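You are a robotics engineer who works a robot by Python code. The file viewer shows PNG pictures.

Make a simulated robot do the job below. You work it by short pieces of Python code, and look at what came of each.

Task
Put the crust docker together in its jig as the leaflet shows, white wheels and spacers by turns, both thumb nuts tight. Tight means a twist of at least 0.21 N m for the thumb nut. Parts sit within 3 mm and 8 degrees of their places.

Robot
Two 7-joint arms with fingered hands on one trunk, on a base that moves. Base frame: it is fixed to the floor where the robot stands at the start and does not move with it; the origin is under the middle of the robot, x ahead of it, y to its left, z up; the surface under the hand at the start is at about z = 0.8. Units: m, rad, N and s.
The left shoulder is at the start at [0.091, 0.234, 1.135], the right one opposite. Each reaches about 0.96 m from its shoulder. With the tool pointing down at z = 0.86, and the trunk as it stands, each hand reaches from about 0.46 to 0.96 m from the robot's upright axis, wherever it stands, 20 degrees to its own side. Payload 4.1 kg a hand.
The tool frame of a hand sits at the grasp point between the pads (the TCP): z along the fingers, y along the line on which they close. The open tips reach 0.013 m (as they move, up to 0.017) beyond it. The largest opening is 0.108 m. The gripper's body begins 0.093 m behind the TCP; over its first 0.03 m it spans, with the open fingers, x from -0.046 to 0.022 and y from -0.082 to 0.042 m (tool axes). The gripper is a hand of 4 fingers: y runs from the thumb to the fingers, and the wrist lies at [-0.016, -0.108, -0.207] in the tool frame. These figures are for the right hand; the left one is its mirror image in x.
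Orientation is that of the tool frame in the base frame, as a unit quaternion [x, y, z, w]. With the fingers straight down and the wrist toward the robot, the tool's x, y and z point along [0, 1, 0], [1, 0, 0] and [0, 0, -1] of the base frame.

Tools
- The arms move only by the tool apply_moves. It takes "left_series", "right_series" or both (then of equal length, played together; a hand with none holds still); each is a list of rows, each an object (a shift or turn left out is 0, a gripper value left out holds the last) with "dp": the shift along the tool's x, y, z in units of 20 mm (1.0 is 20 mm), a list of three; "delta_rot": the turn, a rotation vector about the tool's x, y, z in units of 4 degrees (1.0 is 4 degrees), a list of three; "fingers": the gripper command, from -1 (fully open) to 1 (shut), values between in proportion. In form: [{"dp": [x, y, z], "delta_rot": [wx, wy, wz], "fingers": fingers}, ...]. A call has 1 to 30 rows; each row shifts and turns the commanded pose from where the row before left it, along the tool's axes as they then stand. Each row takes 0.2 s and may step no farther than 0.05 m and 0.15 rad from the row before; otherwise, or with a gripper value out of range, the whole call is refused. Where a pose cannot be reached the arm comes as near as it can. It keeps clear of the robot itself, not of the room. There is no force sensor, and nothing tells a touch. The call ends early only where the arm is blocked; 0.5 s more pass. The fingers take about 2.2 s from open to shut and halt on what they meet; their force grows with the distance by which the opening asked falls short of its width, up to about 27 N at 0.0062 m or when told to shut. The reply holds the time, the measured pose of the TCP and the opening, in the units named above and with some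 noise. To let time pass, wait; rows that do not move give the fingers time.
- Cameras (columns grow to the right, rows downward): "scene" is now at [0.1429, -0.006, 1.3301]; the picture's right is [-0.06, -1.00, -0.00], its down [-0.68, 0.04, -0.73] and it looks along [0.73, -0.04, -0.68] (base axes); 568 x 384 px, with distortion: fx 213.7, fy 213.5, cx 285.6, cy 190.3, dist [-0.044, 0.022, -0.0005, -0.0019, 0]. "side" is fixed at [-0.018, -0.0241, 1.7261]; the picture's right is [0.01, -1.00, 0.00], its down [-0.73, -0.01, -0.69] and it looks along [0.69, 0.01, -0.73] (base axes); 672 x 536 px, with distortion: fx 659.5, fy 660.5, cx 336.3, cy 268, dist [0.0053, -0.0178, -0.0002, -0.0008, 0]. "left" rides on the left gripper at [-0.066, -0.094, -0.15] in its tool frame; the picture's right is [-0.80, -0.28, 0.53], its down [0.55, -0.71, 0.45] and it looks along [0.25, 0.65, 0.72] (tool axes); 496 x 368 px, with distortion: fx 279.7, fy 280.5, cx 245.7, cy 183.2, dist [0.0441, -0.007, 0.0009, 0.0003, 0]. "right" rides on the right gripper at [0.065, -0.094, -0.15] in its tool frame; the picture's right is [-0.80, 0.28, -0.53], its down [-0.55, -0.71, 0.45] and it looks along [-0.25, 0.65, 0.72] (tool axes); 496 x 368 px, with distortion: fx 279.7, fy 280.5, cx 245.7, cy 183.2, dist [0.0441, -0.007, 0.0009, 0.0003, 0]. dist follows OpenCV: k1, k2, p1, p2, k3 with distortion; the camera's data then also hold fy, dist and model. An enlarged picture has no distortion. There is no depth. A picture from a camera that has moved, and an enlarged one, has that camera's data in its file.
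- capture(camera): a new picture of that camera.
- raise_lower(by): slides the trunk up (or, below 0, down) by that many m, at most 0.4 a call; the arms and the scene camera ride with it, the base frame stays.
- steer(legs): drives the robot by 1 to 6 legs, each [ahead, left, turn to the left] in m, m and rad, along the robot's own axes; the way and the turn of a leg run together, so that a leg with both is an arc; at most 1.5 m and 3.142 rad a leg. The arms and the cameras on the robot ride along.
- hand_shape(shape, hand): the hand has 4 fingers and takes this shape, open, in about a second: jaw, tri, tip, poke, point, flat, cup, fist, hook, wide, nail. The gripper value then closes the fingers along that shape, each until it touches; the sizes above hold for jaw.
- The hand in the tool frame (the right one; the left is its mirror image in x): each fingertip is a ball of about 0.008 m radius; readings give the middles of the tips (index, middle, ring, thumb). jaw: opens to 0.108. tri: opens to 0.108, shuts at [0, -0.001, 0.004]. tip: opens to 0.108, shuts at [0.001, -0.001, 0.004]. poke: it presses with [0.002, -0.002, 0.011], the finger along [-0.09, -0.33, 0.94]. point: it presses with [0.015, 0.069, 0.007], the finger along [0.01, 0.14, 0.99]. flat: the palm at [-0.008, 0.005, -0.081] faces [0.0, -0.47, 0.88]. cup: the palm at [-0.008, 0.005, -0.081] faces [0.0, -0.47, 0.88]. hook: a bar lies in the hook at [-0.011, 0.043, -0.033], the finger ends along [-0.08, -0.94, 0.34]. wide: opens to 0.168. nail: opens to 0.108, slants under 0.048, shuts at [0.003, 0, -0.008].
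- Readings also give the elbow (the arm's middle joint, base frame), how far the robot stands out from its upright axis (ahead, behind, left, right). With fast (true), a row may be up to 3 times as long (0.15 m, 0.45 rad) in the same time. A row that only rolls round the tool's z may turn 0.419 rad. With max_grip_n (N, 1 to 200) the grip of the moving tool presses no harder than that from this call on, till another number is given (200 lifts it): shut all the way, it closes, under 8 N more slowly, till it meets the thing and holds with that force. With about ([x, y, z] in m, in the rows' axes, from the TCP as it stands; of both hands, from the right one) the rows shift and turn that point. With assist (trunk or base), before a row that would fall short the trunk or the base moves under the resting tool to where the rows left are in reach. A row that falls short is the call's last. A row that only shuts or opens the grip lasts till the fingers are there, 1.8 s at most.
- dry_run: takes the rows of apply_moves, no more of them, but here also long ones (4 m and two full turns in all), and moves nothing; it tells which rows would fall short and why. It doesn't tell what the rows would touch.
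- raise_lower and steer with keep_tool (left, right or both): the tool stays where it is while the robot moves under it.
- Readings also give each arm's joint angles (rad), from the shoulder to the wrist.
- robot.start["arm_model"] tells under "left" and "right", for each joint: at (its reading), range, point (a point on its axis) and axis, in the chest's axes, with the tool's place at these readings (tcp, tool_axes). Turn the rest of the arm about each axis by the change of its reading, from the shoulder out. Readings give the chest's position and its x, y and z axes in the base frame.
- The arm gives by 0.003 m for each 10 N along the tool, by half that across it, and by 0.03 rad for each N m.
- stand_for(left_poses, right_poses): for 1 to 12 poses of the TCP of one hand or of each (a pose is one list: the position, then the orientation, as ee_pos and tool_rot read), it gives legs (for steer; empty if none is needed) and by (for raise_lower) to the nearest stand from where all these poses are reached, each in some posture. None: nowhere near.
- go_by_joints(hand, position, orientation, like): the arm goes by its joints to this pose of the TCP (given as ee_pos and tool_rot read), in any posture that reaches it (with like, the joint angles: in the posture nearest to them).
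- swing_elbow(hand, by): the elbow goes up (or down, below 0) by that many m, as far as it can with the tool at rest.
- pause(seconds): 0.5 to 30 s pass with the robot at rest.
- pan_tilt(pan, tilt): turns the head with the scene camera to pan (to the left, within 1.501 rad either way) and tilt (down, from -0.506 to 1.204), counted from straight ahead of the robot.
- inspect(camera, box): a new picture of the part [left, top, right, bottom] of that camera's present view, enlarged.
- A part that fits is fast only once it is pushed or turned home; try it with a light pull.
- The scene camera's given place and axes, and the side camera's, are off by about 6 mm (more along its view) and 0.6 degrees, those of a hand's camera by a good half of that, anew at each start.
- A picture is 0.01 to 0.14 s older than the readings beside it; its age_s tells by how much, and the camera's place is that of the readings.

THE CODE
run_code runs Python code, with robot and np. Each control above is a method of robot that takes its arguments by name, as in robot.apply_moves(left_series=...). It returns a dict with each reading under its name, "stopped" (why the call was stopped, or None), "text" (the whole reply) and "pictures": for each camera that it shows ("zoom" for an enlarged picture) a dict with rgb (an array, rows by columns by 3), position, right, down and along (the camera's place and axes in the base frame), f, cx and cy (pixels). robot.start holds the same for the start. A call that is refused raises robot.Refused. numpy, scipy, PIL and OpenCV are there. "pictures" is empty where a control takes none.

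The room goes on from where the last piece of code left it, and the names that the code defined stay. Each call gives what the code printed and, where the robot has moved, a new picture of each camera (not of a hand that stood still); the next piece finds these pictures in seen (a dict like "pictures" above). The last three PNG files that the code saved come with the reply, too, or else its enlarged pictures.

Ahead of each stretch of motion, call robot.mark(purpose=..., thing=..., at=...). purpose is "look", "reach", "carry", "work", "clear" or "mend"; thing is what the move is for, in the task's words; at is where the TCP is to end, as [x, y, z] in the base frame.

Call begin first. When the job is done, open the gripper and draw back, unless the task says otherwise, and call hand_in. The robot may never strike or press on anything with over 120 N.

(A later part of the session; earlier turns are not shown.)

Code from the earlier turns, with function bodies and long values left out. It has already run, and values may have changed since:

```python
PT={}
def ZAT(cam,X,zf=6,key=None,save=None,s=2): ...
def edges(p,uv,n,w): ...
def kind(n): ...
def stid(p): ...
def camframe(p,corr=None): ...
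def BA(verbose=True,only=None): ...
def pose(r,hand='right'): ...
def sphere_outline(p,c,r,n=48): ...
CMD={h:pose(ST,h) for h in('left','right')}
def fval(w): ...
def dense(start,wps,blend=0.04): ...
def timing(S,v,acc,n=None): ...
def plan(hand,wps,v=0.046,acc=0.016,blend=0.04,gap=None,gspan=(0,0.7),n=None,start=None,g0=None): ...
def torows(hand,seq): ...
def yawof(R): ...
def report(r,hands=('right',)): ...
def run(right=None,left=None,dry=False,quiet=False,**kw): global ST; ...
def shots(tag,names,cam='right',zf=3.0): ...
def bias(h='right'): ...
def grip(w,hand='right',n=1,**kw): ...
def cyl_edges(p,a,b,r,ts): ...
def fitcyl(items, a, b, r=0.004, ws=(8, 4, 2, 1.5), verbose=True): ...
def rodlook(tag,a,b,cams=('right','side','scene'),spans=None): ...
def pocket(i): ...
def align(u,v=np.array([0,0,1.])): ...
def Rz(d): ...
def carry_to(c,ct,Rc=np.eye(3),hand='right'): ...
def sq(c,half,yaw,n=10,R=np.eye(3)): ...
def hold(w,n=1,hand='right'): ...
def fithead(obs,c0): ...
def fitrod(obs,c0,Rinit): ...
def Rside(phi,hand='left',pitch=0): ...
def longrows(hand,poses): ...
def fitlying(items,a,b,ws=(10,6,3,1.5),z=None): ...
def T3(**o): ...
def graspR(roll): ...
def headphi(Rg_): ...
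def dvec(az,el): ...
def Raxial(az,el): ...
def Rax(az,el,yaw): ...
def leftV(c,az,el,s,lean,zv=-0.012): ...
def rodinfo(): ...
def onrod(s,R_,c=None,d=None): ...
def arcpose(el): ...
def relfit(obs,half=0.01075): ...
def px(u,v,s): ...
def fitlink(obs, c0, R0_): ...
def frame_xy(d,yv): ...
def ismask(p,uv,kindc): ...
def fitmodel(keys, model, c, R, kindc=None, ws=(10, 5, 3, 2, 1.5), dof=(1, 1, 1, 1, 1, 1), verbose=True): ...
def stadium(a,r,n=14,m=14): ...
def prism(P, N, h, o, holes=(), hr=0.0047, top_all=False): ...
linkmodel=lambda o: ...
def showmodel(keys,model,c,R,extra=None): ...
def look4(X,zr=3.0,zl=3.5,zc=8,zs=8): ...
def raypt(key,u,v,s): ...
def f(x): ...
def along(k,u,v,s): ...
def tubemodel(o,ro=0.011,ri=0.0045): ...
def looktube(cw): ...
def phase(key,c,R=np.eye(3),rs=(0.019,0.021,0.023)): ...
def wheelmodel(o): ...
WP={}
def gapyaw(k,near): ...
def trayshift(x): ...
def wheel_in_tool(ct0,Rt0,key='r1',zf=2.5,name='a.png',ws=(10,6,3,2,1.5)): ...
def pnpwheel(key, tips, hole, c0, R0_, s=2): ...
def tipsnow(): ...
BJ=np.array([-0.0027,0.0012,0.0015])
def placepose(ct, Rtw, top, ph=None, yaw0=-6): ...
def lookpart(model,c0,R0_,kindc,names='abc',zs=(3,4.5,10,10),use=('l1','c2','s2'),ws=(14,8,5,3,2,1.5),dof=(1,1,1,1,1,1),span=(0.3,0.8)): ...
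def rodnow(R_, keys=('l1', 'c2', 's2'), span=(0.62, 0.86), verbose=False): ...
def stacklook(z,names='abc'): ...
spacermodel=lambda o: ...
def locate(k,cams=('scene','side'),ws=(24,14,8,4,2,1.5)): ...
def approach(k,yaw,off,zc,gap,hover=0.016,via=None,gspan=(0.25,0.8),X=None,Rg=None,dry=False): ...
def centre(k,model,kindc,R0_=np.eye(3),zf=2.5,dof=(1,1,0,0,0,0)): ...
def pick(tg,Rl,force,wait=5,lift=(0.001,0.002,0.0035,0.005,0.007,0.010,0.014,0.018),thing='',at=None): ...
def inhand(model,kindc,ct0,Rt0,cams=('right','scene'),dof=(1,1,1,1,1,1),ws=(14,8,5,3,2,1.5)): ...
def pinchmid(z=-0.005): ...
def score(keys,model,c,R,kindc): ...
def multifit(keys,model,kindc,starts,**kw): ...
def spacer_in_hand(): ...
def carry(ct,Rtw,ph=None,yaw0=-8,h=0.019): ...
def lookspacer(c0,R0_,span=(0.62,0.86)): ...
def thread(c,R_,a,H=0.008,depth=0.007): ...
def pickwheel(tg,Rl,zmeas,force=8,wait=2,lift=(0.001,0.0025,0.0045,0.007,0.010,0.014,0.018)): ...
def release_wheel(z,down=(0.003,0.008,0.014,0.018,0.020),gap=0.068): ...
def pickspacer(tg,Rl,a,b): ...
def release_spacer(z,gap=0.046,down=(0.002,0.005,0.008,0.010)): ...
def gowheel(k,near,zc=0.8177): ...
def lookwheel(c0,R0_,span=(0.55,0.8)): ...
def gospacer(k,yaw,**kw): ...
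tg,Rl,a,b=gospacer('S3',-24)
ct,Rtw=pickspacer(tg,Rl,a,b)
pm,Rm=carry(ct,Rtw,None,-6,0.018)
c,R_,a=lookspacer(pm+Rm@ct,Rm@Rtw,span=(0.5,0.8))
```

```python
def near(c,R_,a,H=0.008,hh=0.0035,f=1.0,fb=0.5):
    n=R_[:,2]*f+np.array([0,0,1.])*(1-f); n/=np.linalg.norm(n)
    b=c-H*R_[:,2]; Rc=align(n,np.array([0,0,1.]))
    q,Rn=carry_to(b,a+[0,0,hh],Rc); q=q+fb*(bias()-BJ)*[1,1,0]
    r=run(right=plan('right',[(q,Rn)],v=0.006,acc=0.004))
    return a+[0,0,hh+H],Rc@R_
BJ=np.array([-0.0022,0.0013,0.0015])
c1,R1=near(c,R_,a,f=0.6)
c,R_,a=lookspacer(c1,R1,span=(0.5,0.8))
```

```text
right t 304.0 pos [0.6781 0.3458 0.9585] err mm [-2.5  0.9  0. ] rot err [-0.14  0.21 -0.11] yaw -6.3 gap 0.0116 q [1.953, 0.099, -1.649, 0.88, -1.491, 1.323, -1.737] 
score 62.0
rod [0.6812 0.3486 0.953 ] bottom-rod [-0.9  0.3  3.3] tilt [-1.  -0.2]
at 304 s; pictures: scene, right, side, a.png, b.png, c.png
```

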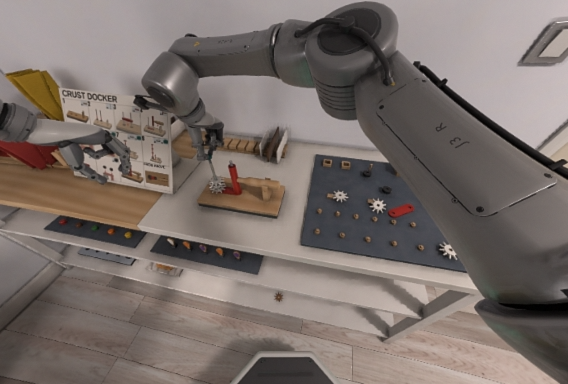

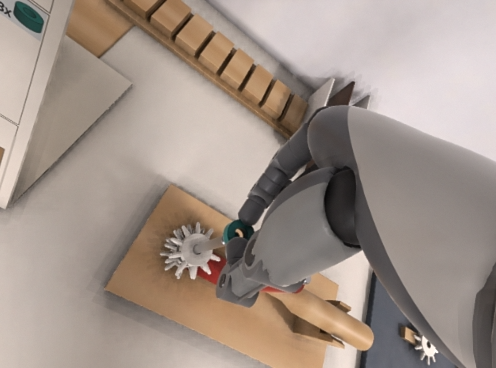

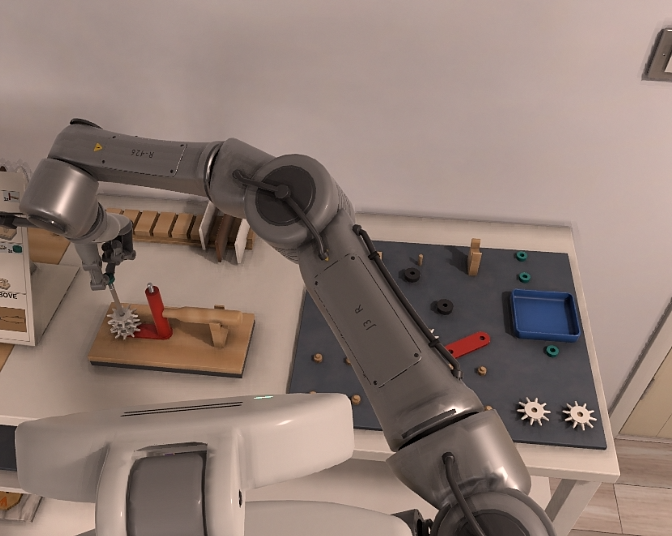

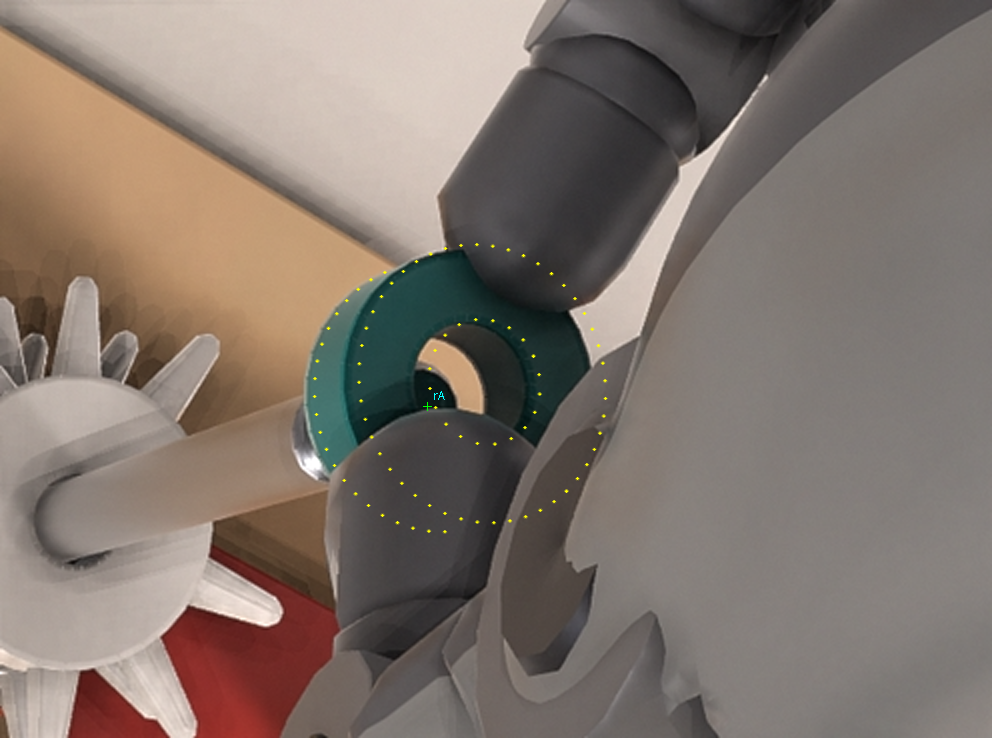

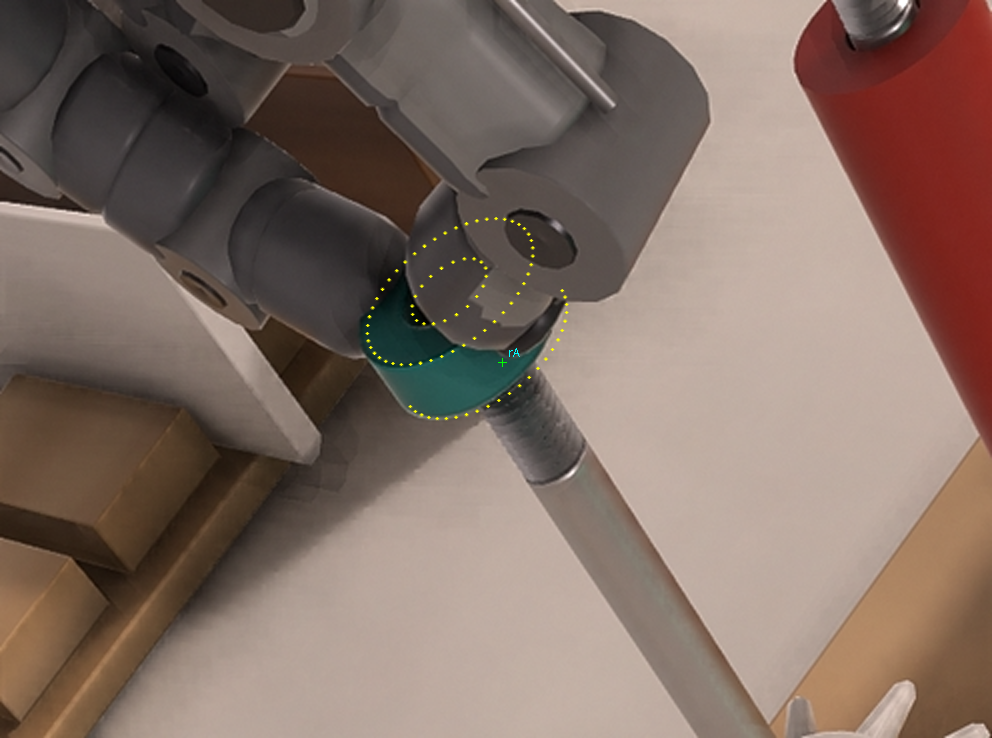

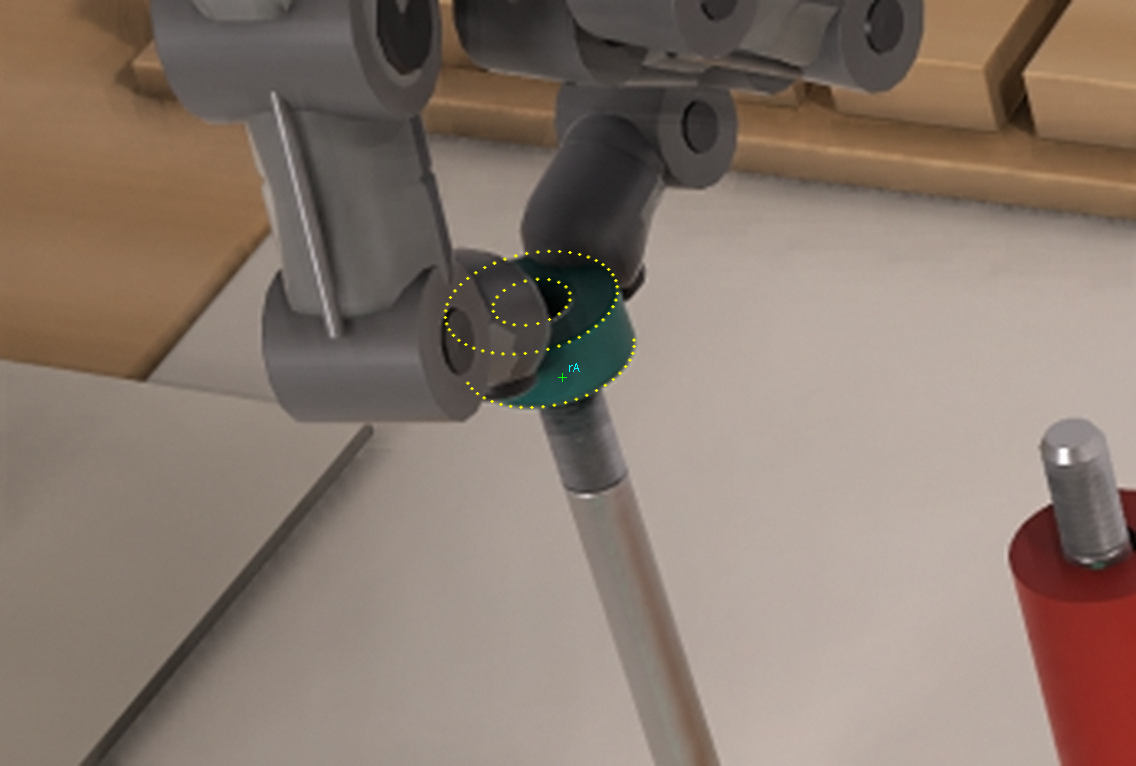

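```python
def down(c,a,H=0.008,depth=0.007,f=0.6):
    h=(c-a)[2]-H; d=-(c-a)*[f,f,0]; p0,Rc0=CMD['right']
    zs=[z for z in(0.002,0.0005,-0.002,-0.0045,-depth) if z<h-0.0005]
    r=run(right=[(p0+d+[0,0,z-h],Rc0,0.0) for z in zs]); print(r['right_fingertips']); return a+[0,0,H-depth]
c1=down(c,a)
c,R_,a=lookspacer(c1,R_,span=(0.5,0.8))
```

```text
right t 305.5 pos [0.6781 0.3479 0.9495] err mm [-3.1  3.1  1.3] rot err [-0.15  0.21 -0.27] yaw -6.4 gap 0.0122 q [1.941, 0.094, -1.656, 0.881, -1.499, 1.311, -1.728] 
[[0.002, 0.0142, -0.0074], [-0.009, -0.0015, -0.0636], [-0.0273, -0.0053, -0.0709], [0.0009, -0.0135, -0.0087]]
score 64.0
rod [0.6811 0.3486 0.953 ] bottom-rod [ 0.   0.5 -7.1] tilt [-0.5 -1.5]
at 305 s; pictures: scene, right, side, a.png, b.png, c.png
```

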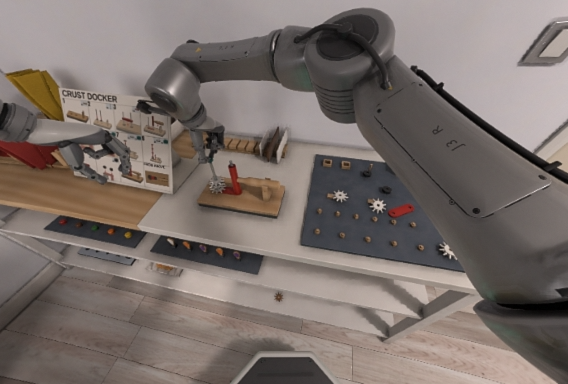

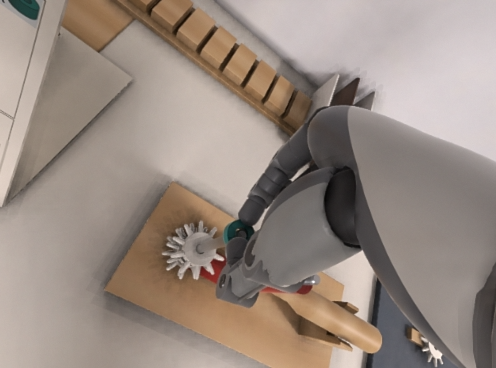

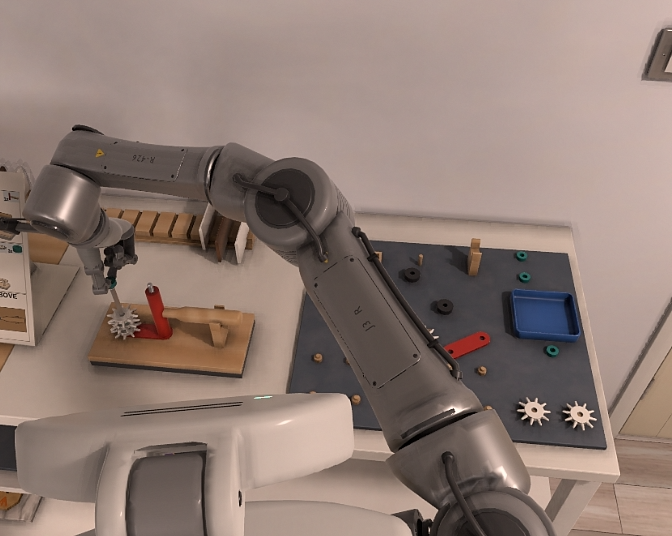

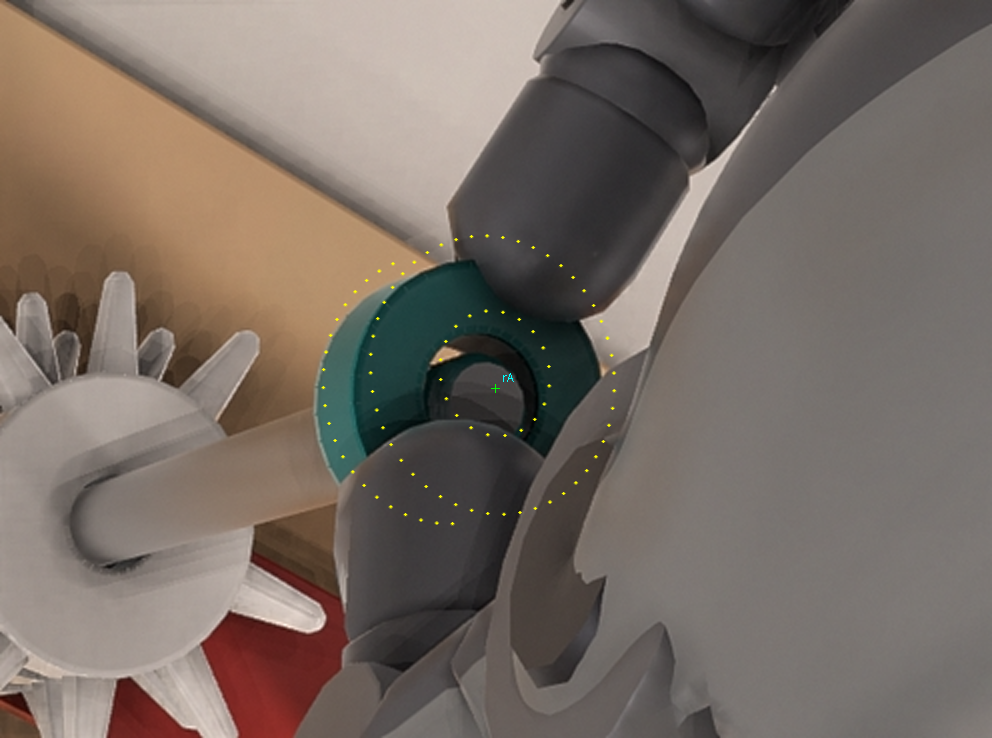

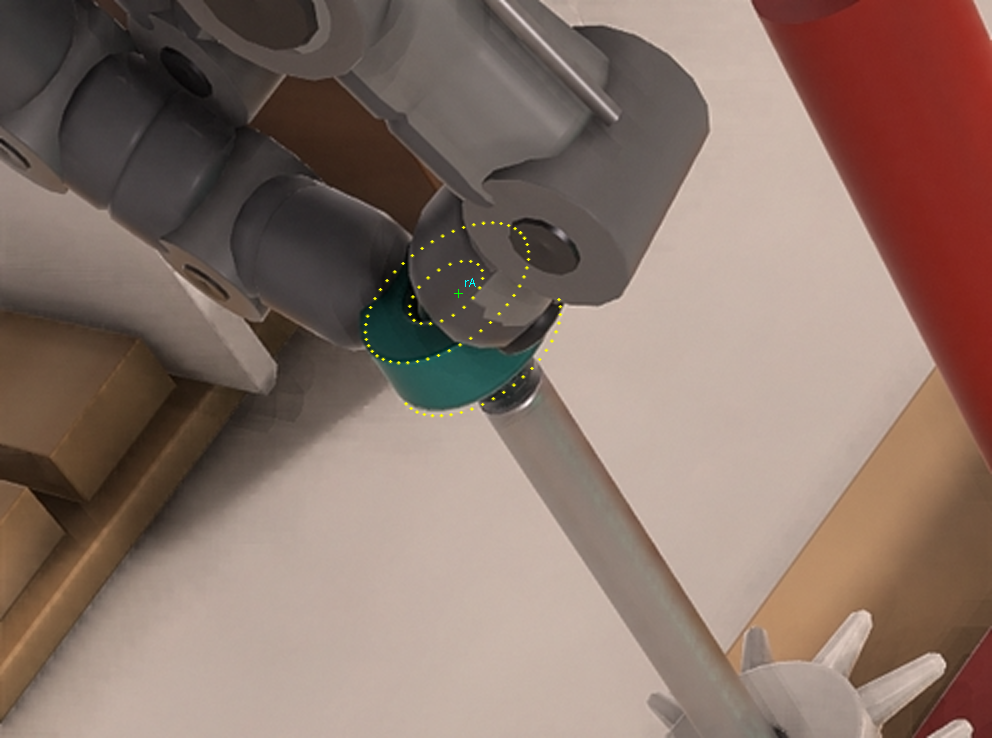

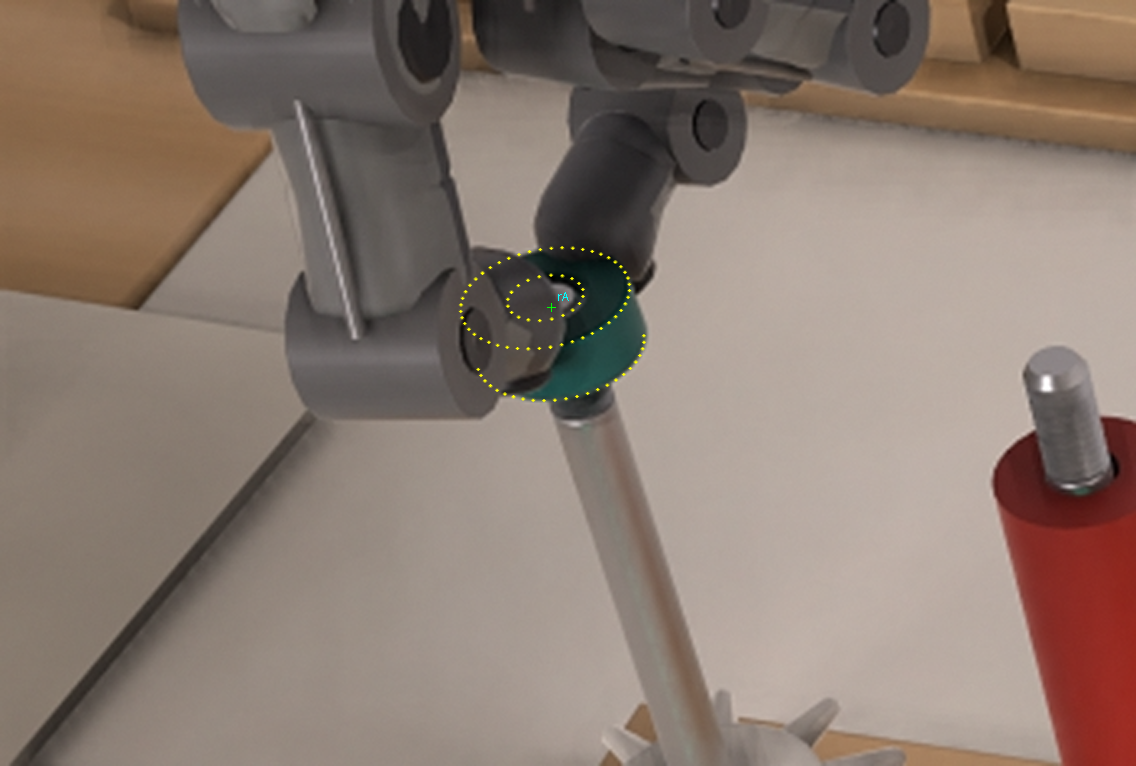

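```python
o=locate('W5',cams=('side',)); print(PT['W5'],WP['W5'][1])
release_spacer(0.8795,down=(0.002,0.0045,0.007,0.008))
```

```text
W5 sideW5 [ 0.5357 -0.3253  0.8256] [-0.2  0.2  0. ] 15.5
[ 0.5359 -0.3255  0.8256] 15.613770496877269
right t 306.8 pos [0.6787 0.3471 0.942 ] err mm [-2.5  2.3  1.8] rot err [-0.14  0.21 -0.11] yaw -6.3 gap 0.0122 q [1.93, 0.091, -1.662, 0.883, -1.506, 1.302, -1.721] 
[[0.002, 0.0142, -0.0074], [-0.009, -0.0015, -0.0636], [-0.0273, -0.0053, -0.0709], [0.0009, -0.0135, -0.0087]]
right t 308.3 pos [0.6787 0.3471 0.9417] err mm [-2.5  2.3  1.5] rot err [-0.14  0.21 -0.11] yaw -6.3 gap 0.0451 q [1.93, 0.091, -1.662, 0.885, -1.506, 1.302, -1.721] 
[[-0.0004, 0.0311, -0.0082], [-0.0094, -0.0047, -0.0517], [-0.0271, -0.0081, -0.0606], [-0.0025, -0.031, -0.0089]]
c [0.6803 0.3487 0.8788] n [('left', 49), ('scene', 75), ('side', 70)] med res 0.23
at 308 s; pictures: scene, right, side, a.png, b.png
```

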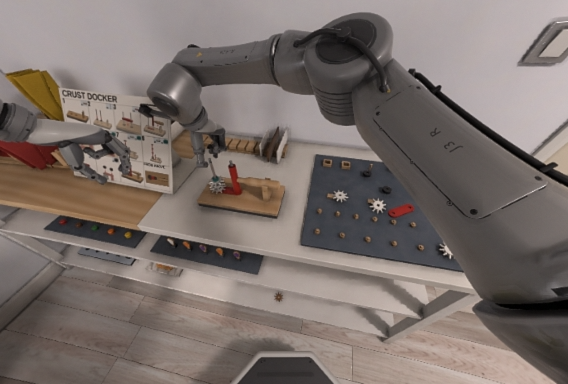

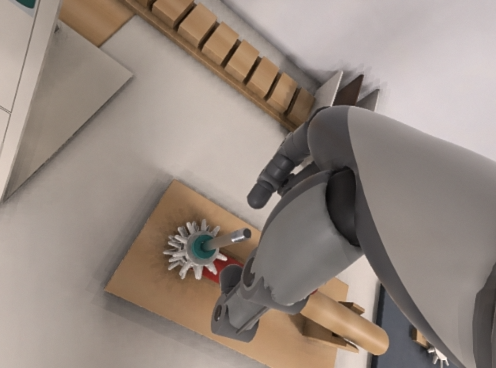

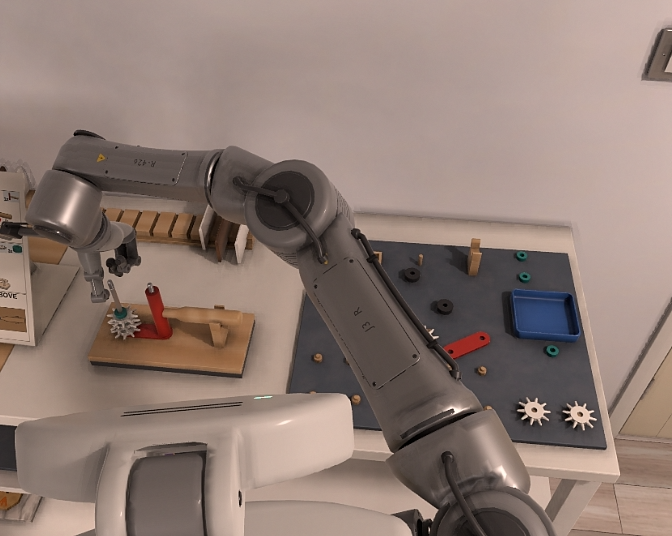

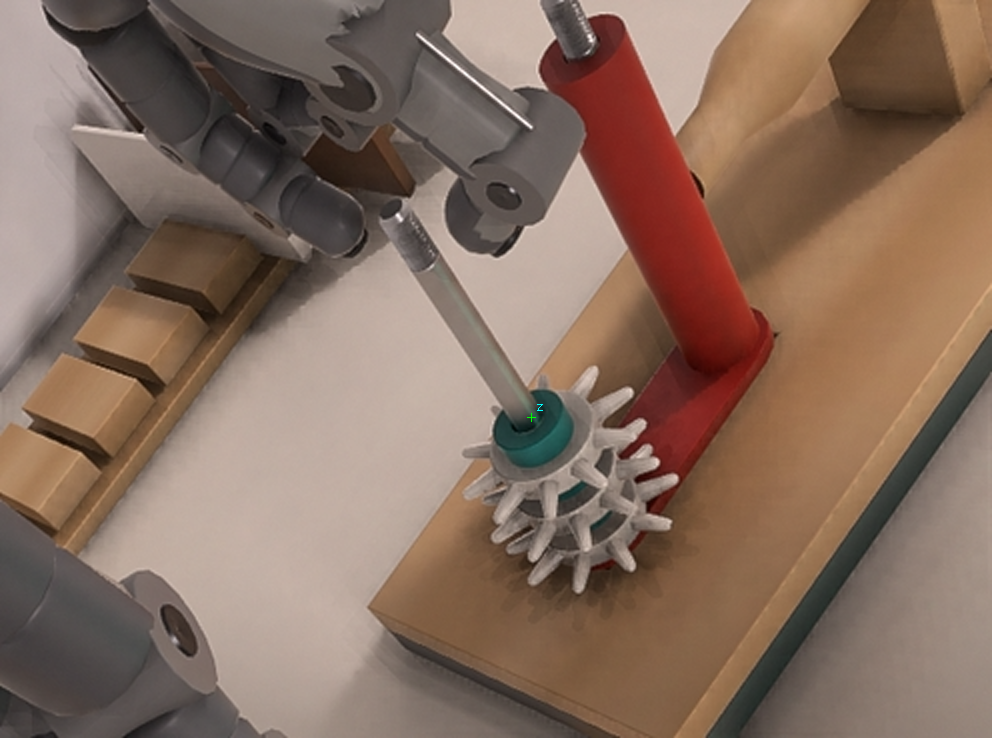

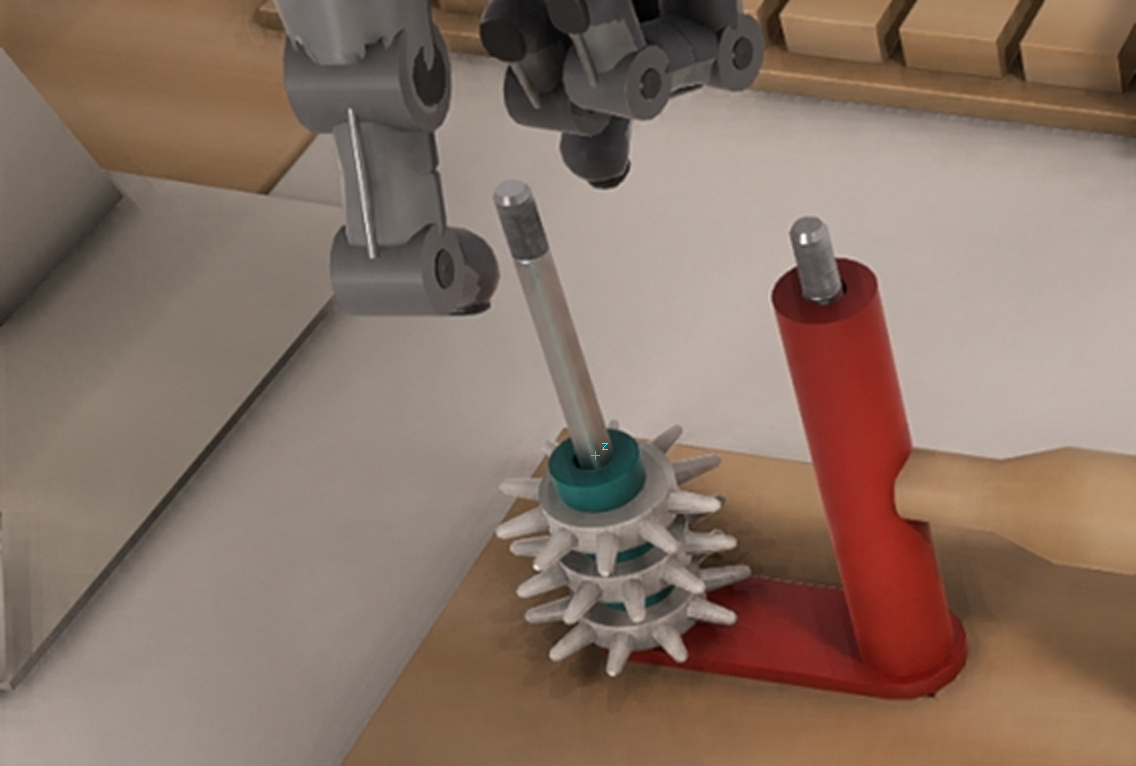

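```python
PT['W5']=np.array([0.5357,-0.3253,0.8256])
r=robot.dry_run(right_series=longrows('right',[(CMD['right'][0]+[0,0,0.06],CMD['right'][1]),(PT['W5']+[0,0,0.13],-3.5),(PT['W5']+[0,0,-0.01],-3.5)])); print(r['text'])
if 'every row' in r['text']: tg,Rl,a,b=gowheel('W5',-3)
```

```text
every row is in reach
right fingertips at the last pose, as now bent (base frame): [[0.564, -0.325, 0.824], [0.529, -0.332, 0.867], [0.523, -0.35, 0.876], [0.502, -0.323, 0.825]]
right t 313.6 pos [ 0.5366 -0.3245  0.8328] err mm [-1.4  2.1  0.9] rot err [ 0.09  0.24 -0.02] yaw -3.4 gap 0.0452 q [1.799, 1.944, -2.241, 2.33, -2.361, 0.738, -1.861] 
[[-0.0004, 0.0311, -0.0082], [-0.0094, -0.0047, -0.0517], [-0.0271, -0.0081, -0.0606], [-0.0025, -0.031, -0.0089]]
c [ 0.5363 -0.3249  0.8256] n [('right', 113)] med res 0.2
in tool by hand cam [-0.5 -0.3  7.2] by FK [-0.9 -0.8  7.2]
at 314 s; pictures: scene, right, side, a.png
```

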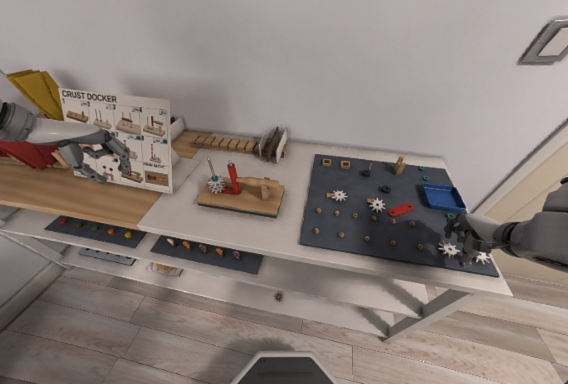

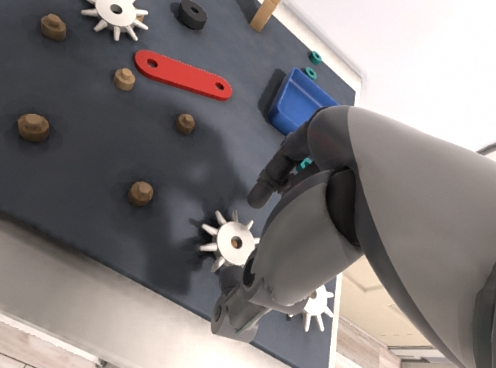

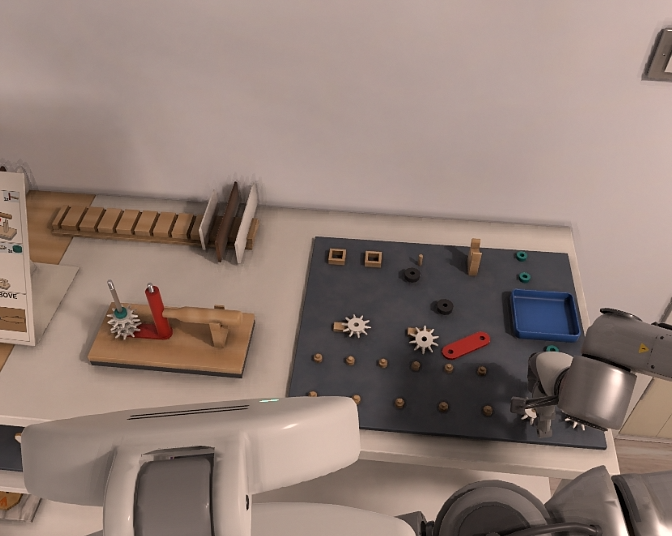

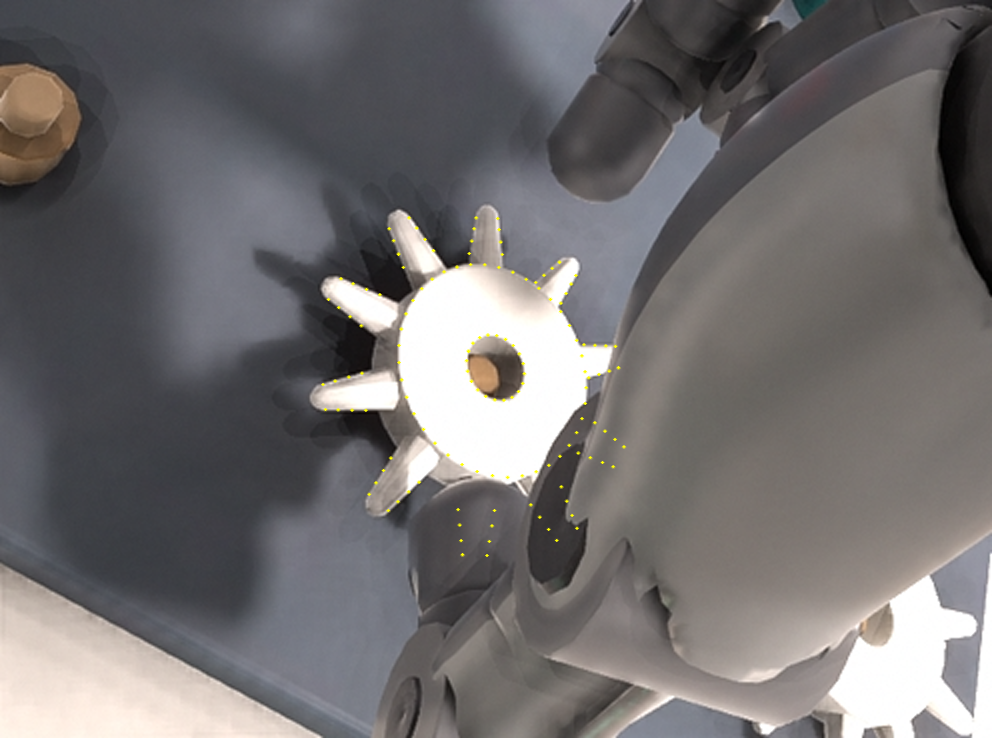

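```python
tg=tg+Rl@np.array([-0.0004,-0.0003,0]); tg[2]=0.8158
r=pickwheel(tg,Rl,0.8175)
ct,Rtw=wheel_in_tool(np.array([-0.000,-0.006,-0.004]),Rl.T@Rz(WP['W5'][1]),zf=3.2)
```

```text
right t 314.9 pos [ 0.5361 -0.3245  0.8172] err mm [-1.6  2.5  1.4] rot err [ 0.09  0.24 -0.02] yaw -3.4 gap 0.0452 q [1.759, 1.895, -2.257, 2.33, -2.456, 0.723, -1.754] 
[[-0.0004, 0.0311, -0.0082], [-0.0094, -0.0047, -0.0517], [-0.0271, -0.0081, -0.0606], [-0.0025, -0.031, -0.0089]]
right t 316.0 pos [ 0.5349 -0.325   0.8165] err mm [-2.8  2.   0.7] rot err [ 0.09  0.24 -0.02] yaw -3.4 gap 0.0268 q [1.761, 1.897, -2.257, 2.328, -2.452, 0.723, -1.759] 
[[0.0014, 0.0226, -0.006], [-0.0094, -0.0047, -0.0517], [-0.0271, -0.0081, -0.0606], [-0.0015, -0.0252, -0.0085]]
right t 317.9 pos [ 0.5361 -0.3237  0.8354] err mm [-1.6  3.3  1.6] rot err [ 0.09  0.24 -0.02] yaw -3.4 gap 0.0083 q [1.785, 1.948, -2.222, 2.332, -2.354, 0.738, -1.868] 
[[0.0019, 0.0162, -0.003], [-0.0094, -0.0047, -0.0517], [-0.0271, -0.0081, -0.0606], [-0.0011, -0.0249, -0.0056]]
c [ 0.5313 -0.3236  0.839 ] n [('right', 87)] med res 0.14
wheel in tool mm [-0.2 -4.8 -3.6] normal (x,y) deg [ 5.3 -4. ] world tilt [-3.5  5.4]
at 318 s; pictures: scene, right, side, a.png
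```

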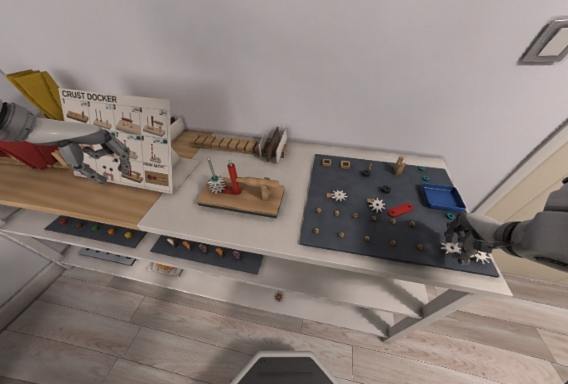

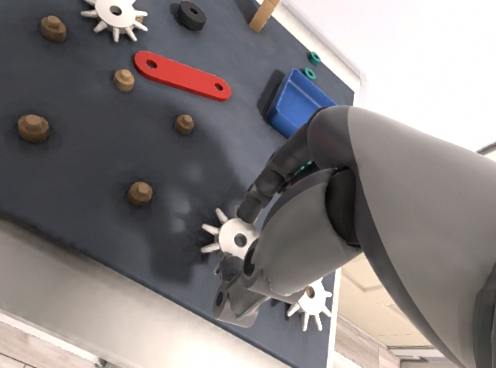

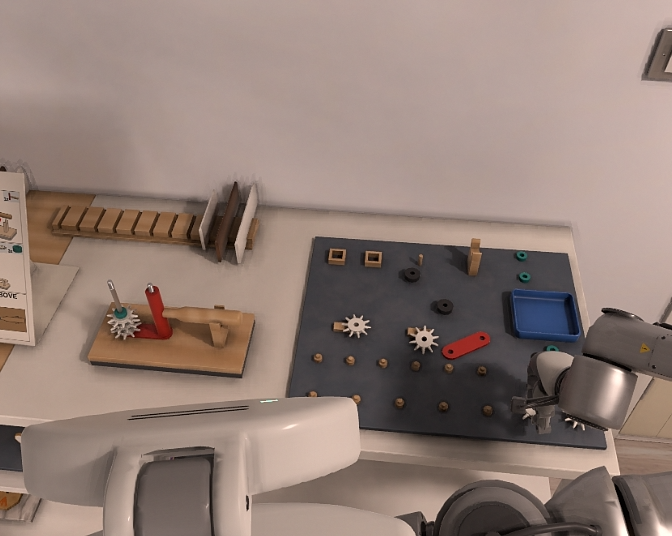

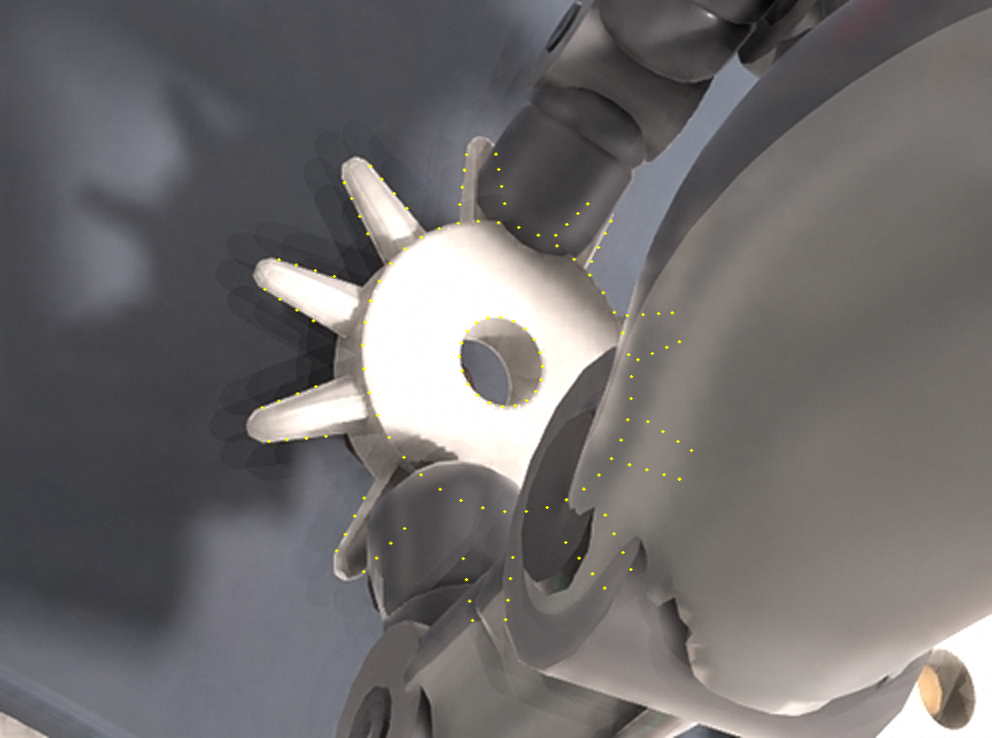

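```python
ct=ct+[-0.0003,-0.0015,-0.0015]
pm,Rm=carry(ct,Rtw,31,2,0.018)
c,R_,a=lookwheel(pm+Rm@ct,Rm@Rtw,span=(0.5,0.75))
```

```text
right t 323.6 pos [0.6876 0.3502 0.966 ] err mm [-0.6  1.6  2. ] rot err [-0.18 -0.12  0.01] yaw 8.6 gap 0.0137 q [1.918, 0.211, -1.58, 1.084, -1.679, 1.147, -1.789] 
[[0.0022, 0.0145, -0.0051], [-0.009, -0.0024, -0.0648], [-0.0262, -0.004, -0.0711], [-0.0004, -0.0262, -0.007]]
c [0.6842 0.3492 0.9719] n [('left', 131), ('scene', 119), ('side', 109)] med res 0.28
rod [0.6803 0.3481 0.953 ] bottom-rod [ 4.3  1.1 11. ] tilt [-2.8 -0.5] phase 30.12322602994851 in tool [-0.  -3.9 -5.7]
at 324 s; pictures: scene, right, side, a.png, b.png, c.png
```

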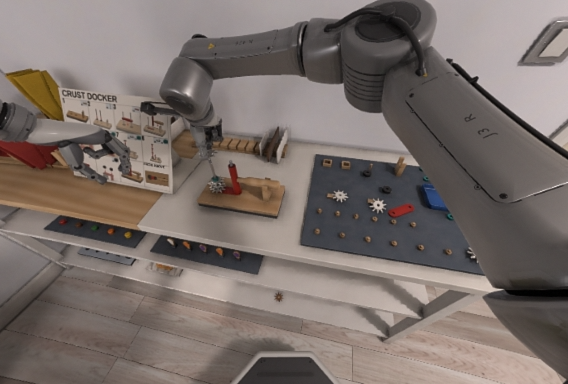

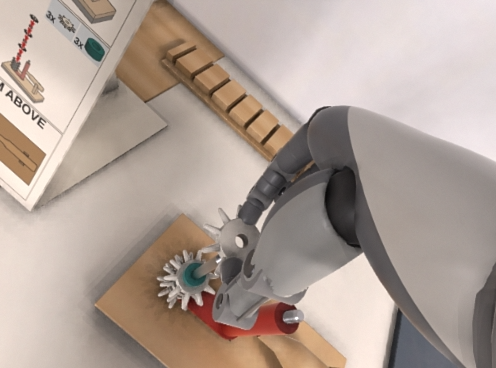

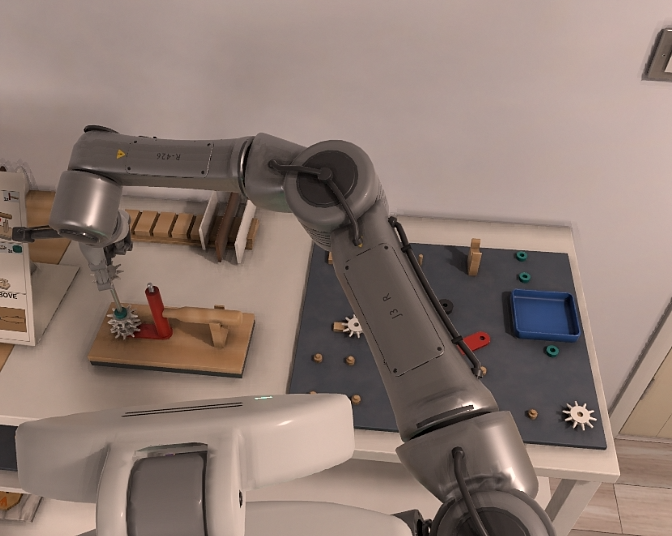

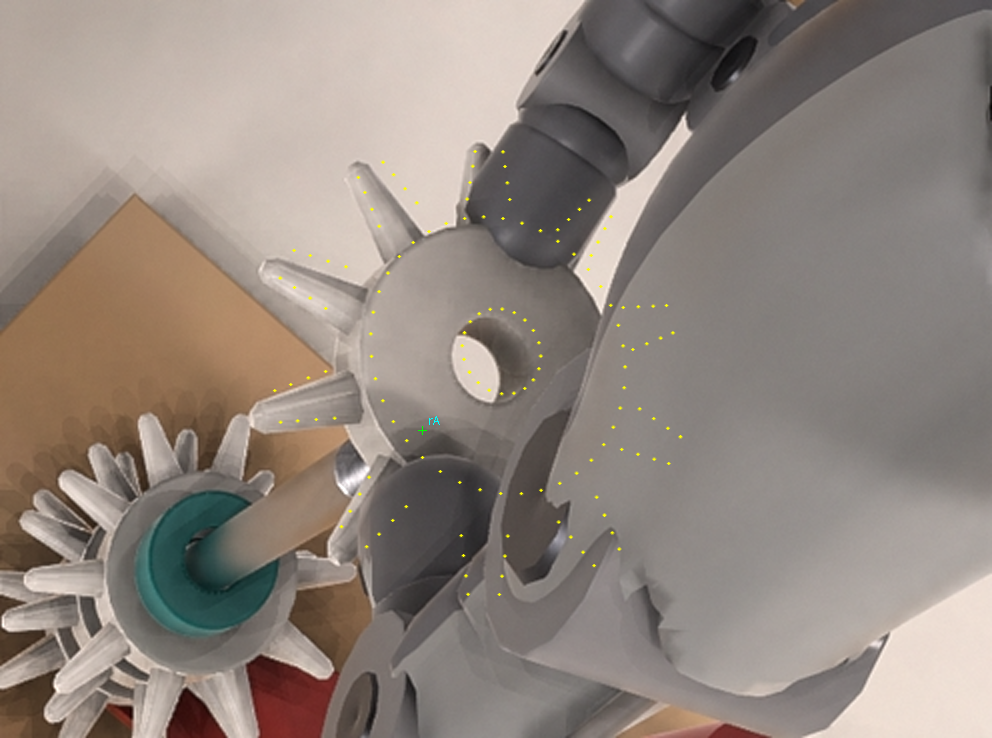

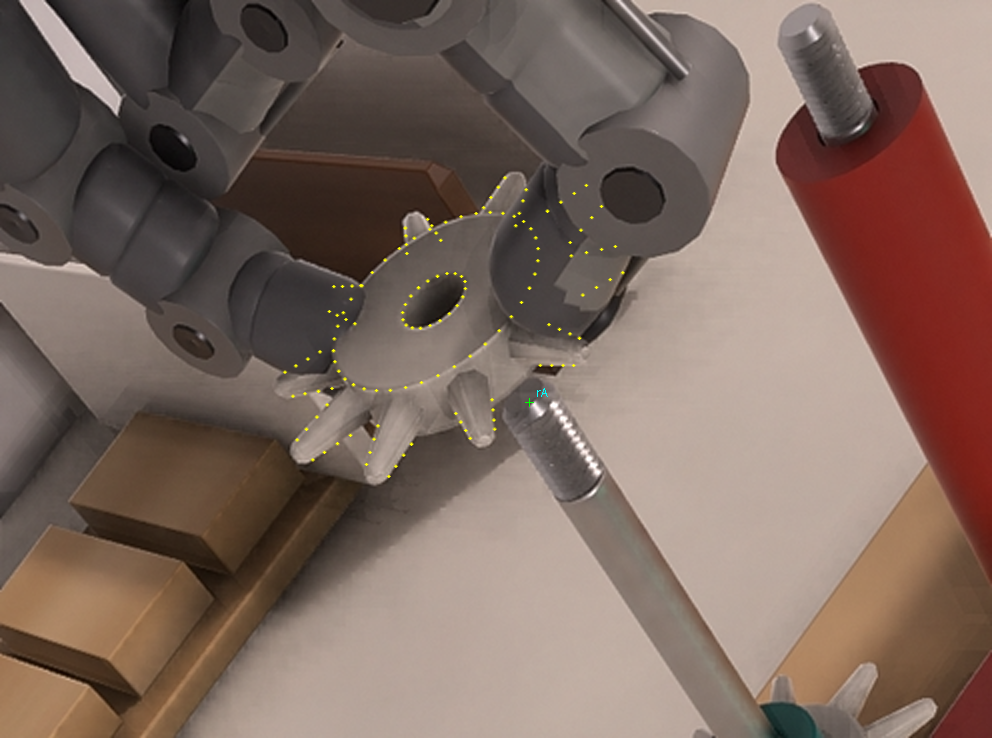

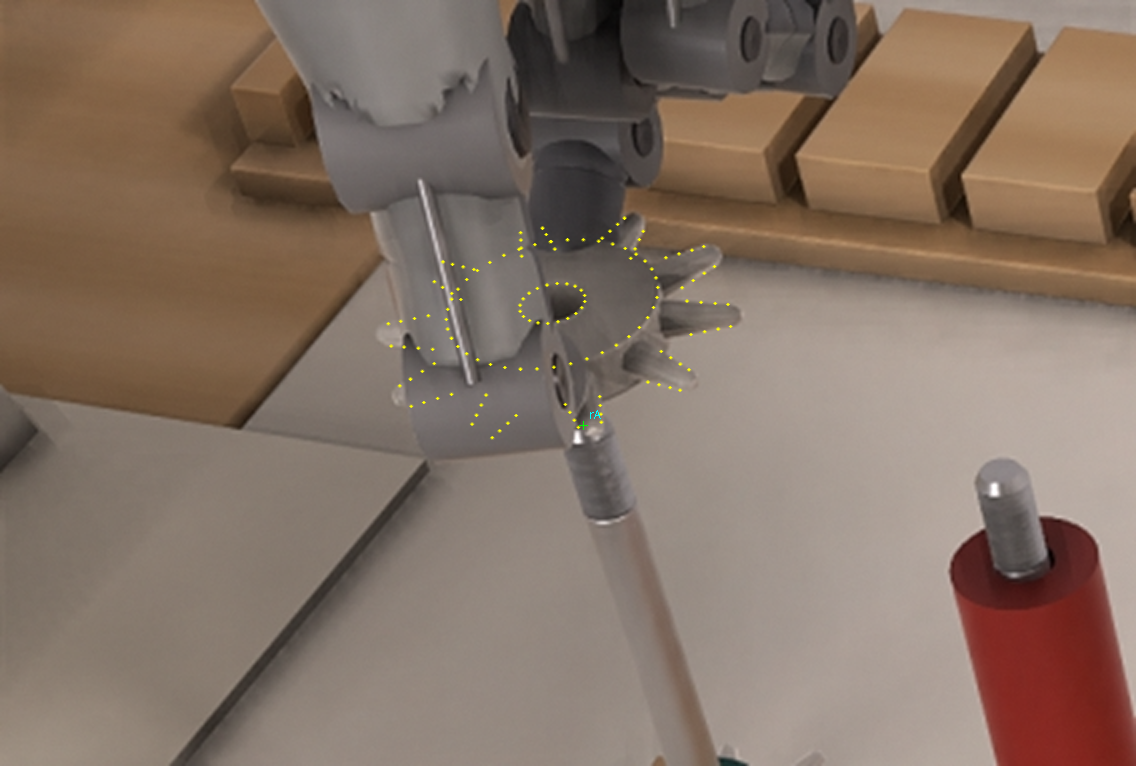

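```python
c1,R1=near(c,R_,a,f=0.9,fb=0.3)
c,R_,a=lookwheel(c1,R1,span=(0.5,0.75))
if np.linalg.norm((c-a)[:2])<0.0015:
    c1=down(c,a); c,R_,a=lookwheel(c1,R_,span=(0.5,0.75))
```

```text
right t 324.6 pos [0.6839 0.3484 0.9583] err mm [-0.5  0.8  1.9] rot err [-0.2  -0.21  0.06] yaw 8.7 gap 0.0137 q [1.899, 0.204, -1.571, 1.063, -1.653, 1.159, -1.82] 
c [0.6809 0.3484 0.9647] n [('left', 120), ('scene', 124), ('side', 128)] med res 0.24
rod [0.6803 0.3482 0.953 ] bottom-rod [0.6 0.4 3.7] tilt [-0.3 -1.4] phase 30.93239706933037 in tool [ 1.  -3.7 -6. ]
right t 326.1 pos [0.6841 0.3493 0.9471] err mm [0.1 1.8 1.4] rot err [-0.04 -0.36 -0.12] yaw 8.5 gap 0.0137 q [1.887, 0.197, -1.58, 1.066, -1.665, 1.147, -1.808] 
[[0.0022, 0.0145, -0.0051], [-0.009, -0.0024, -0.0648], [-0.0262, -0.004, -0.0711], [-0.0004, -0.0262, -0.007]]
c [0.6809 0.3481 0.9537] n [('left', 125), ('scene', 120), ('side', 131)] med res 0.23
rod [0.6804 0.3481 0.953 ] bottom-rod [ 0.6  0.2 -7.3] tilt [-0.7 -1.4] phase 30.969669348908614 in tool [-0.1 -4.  -6.2]
at 326 s; pictures: scene, right, side, a.png, b.png, c.png
```

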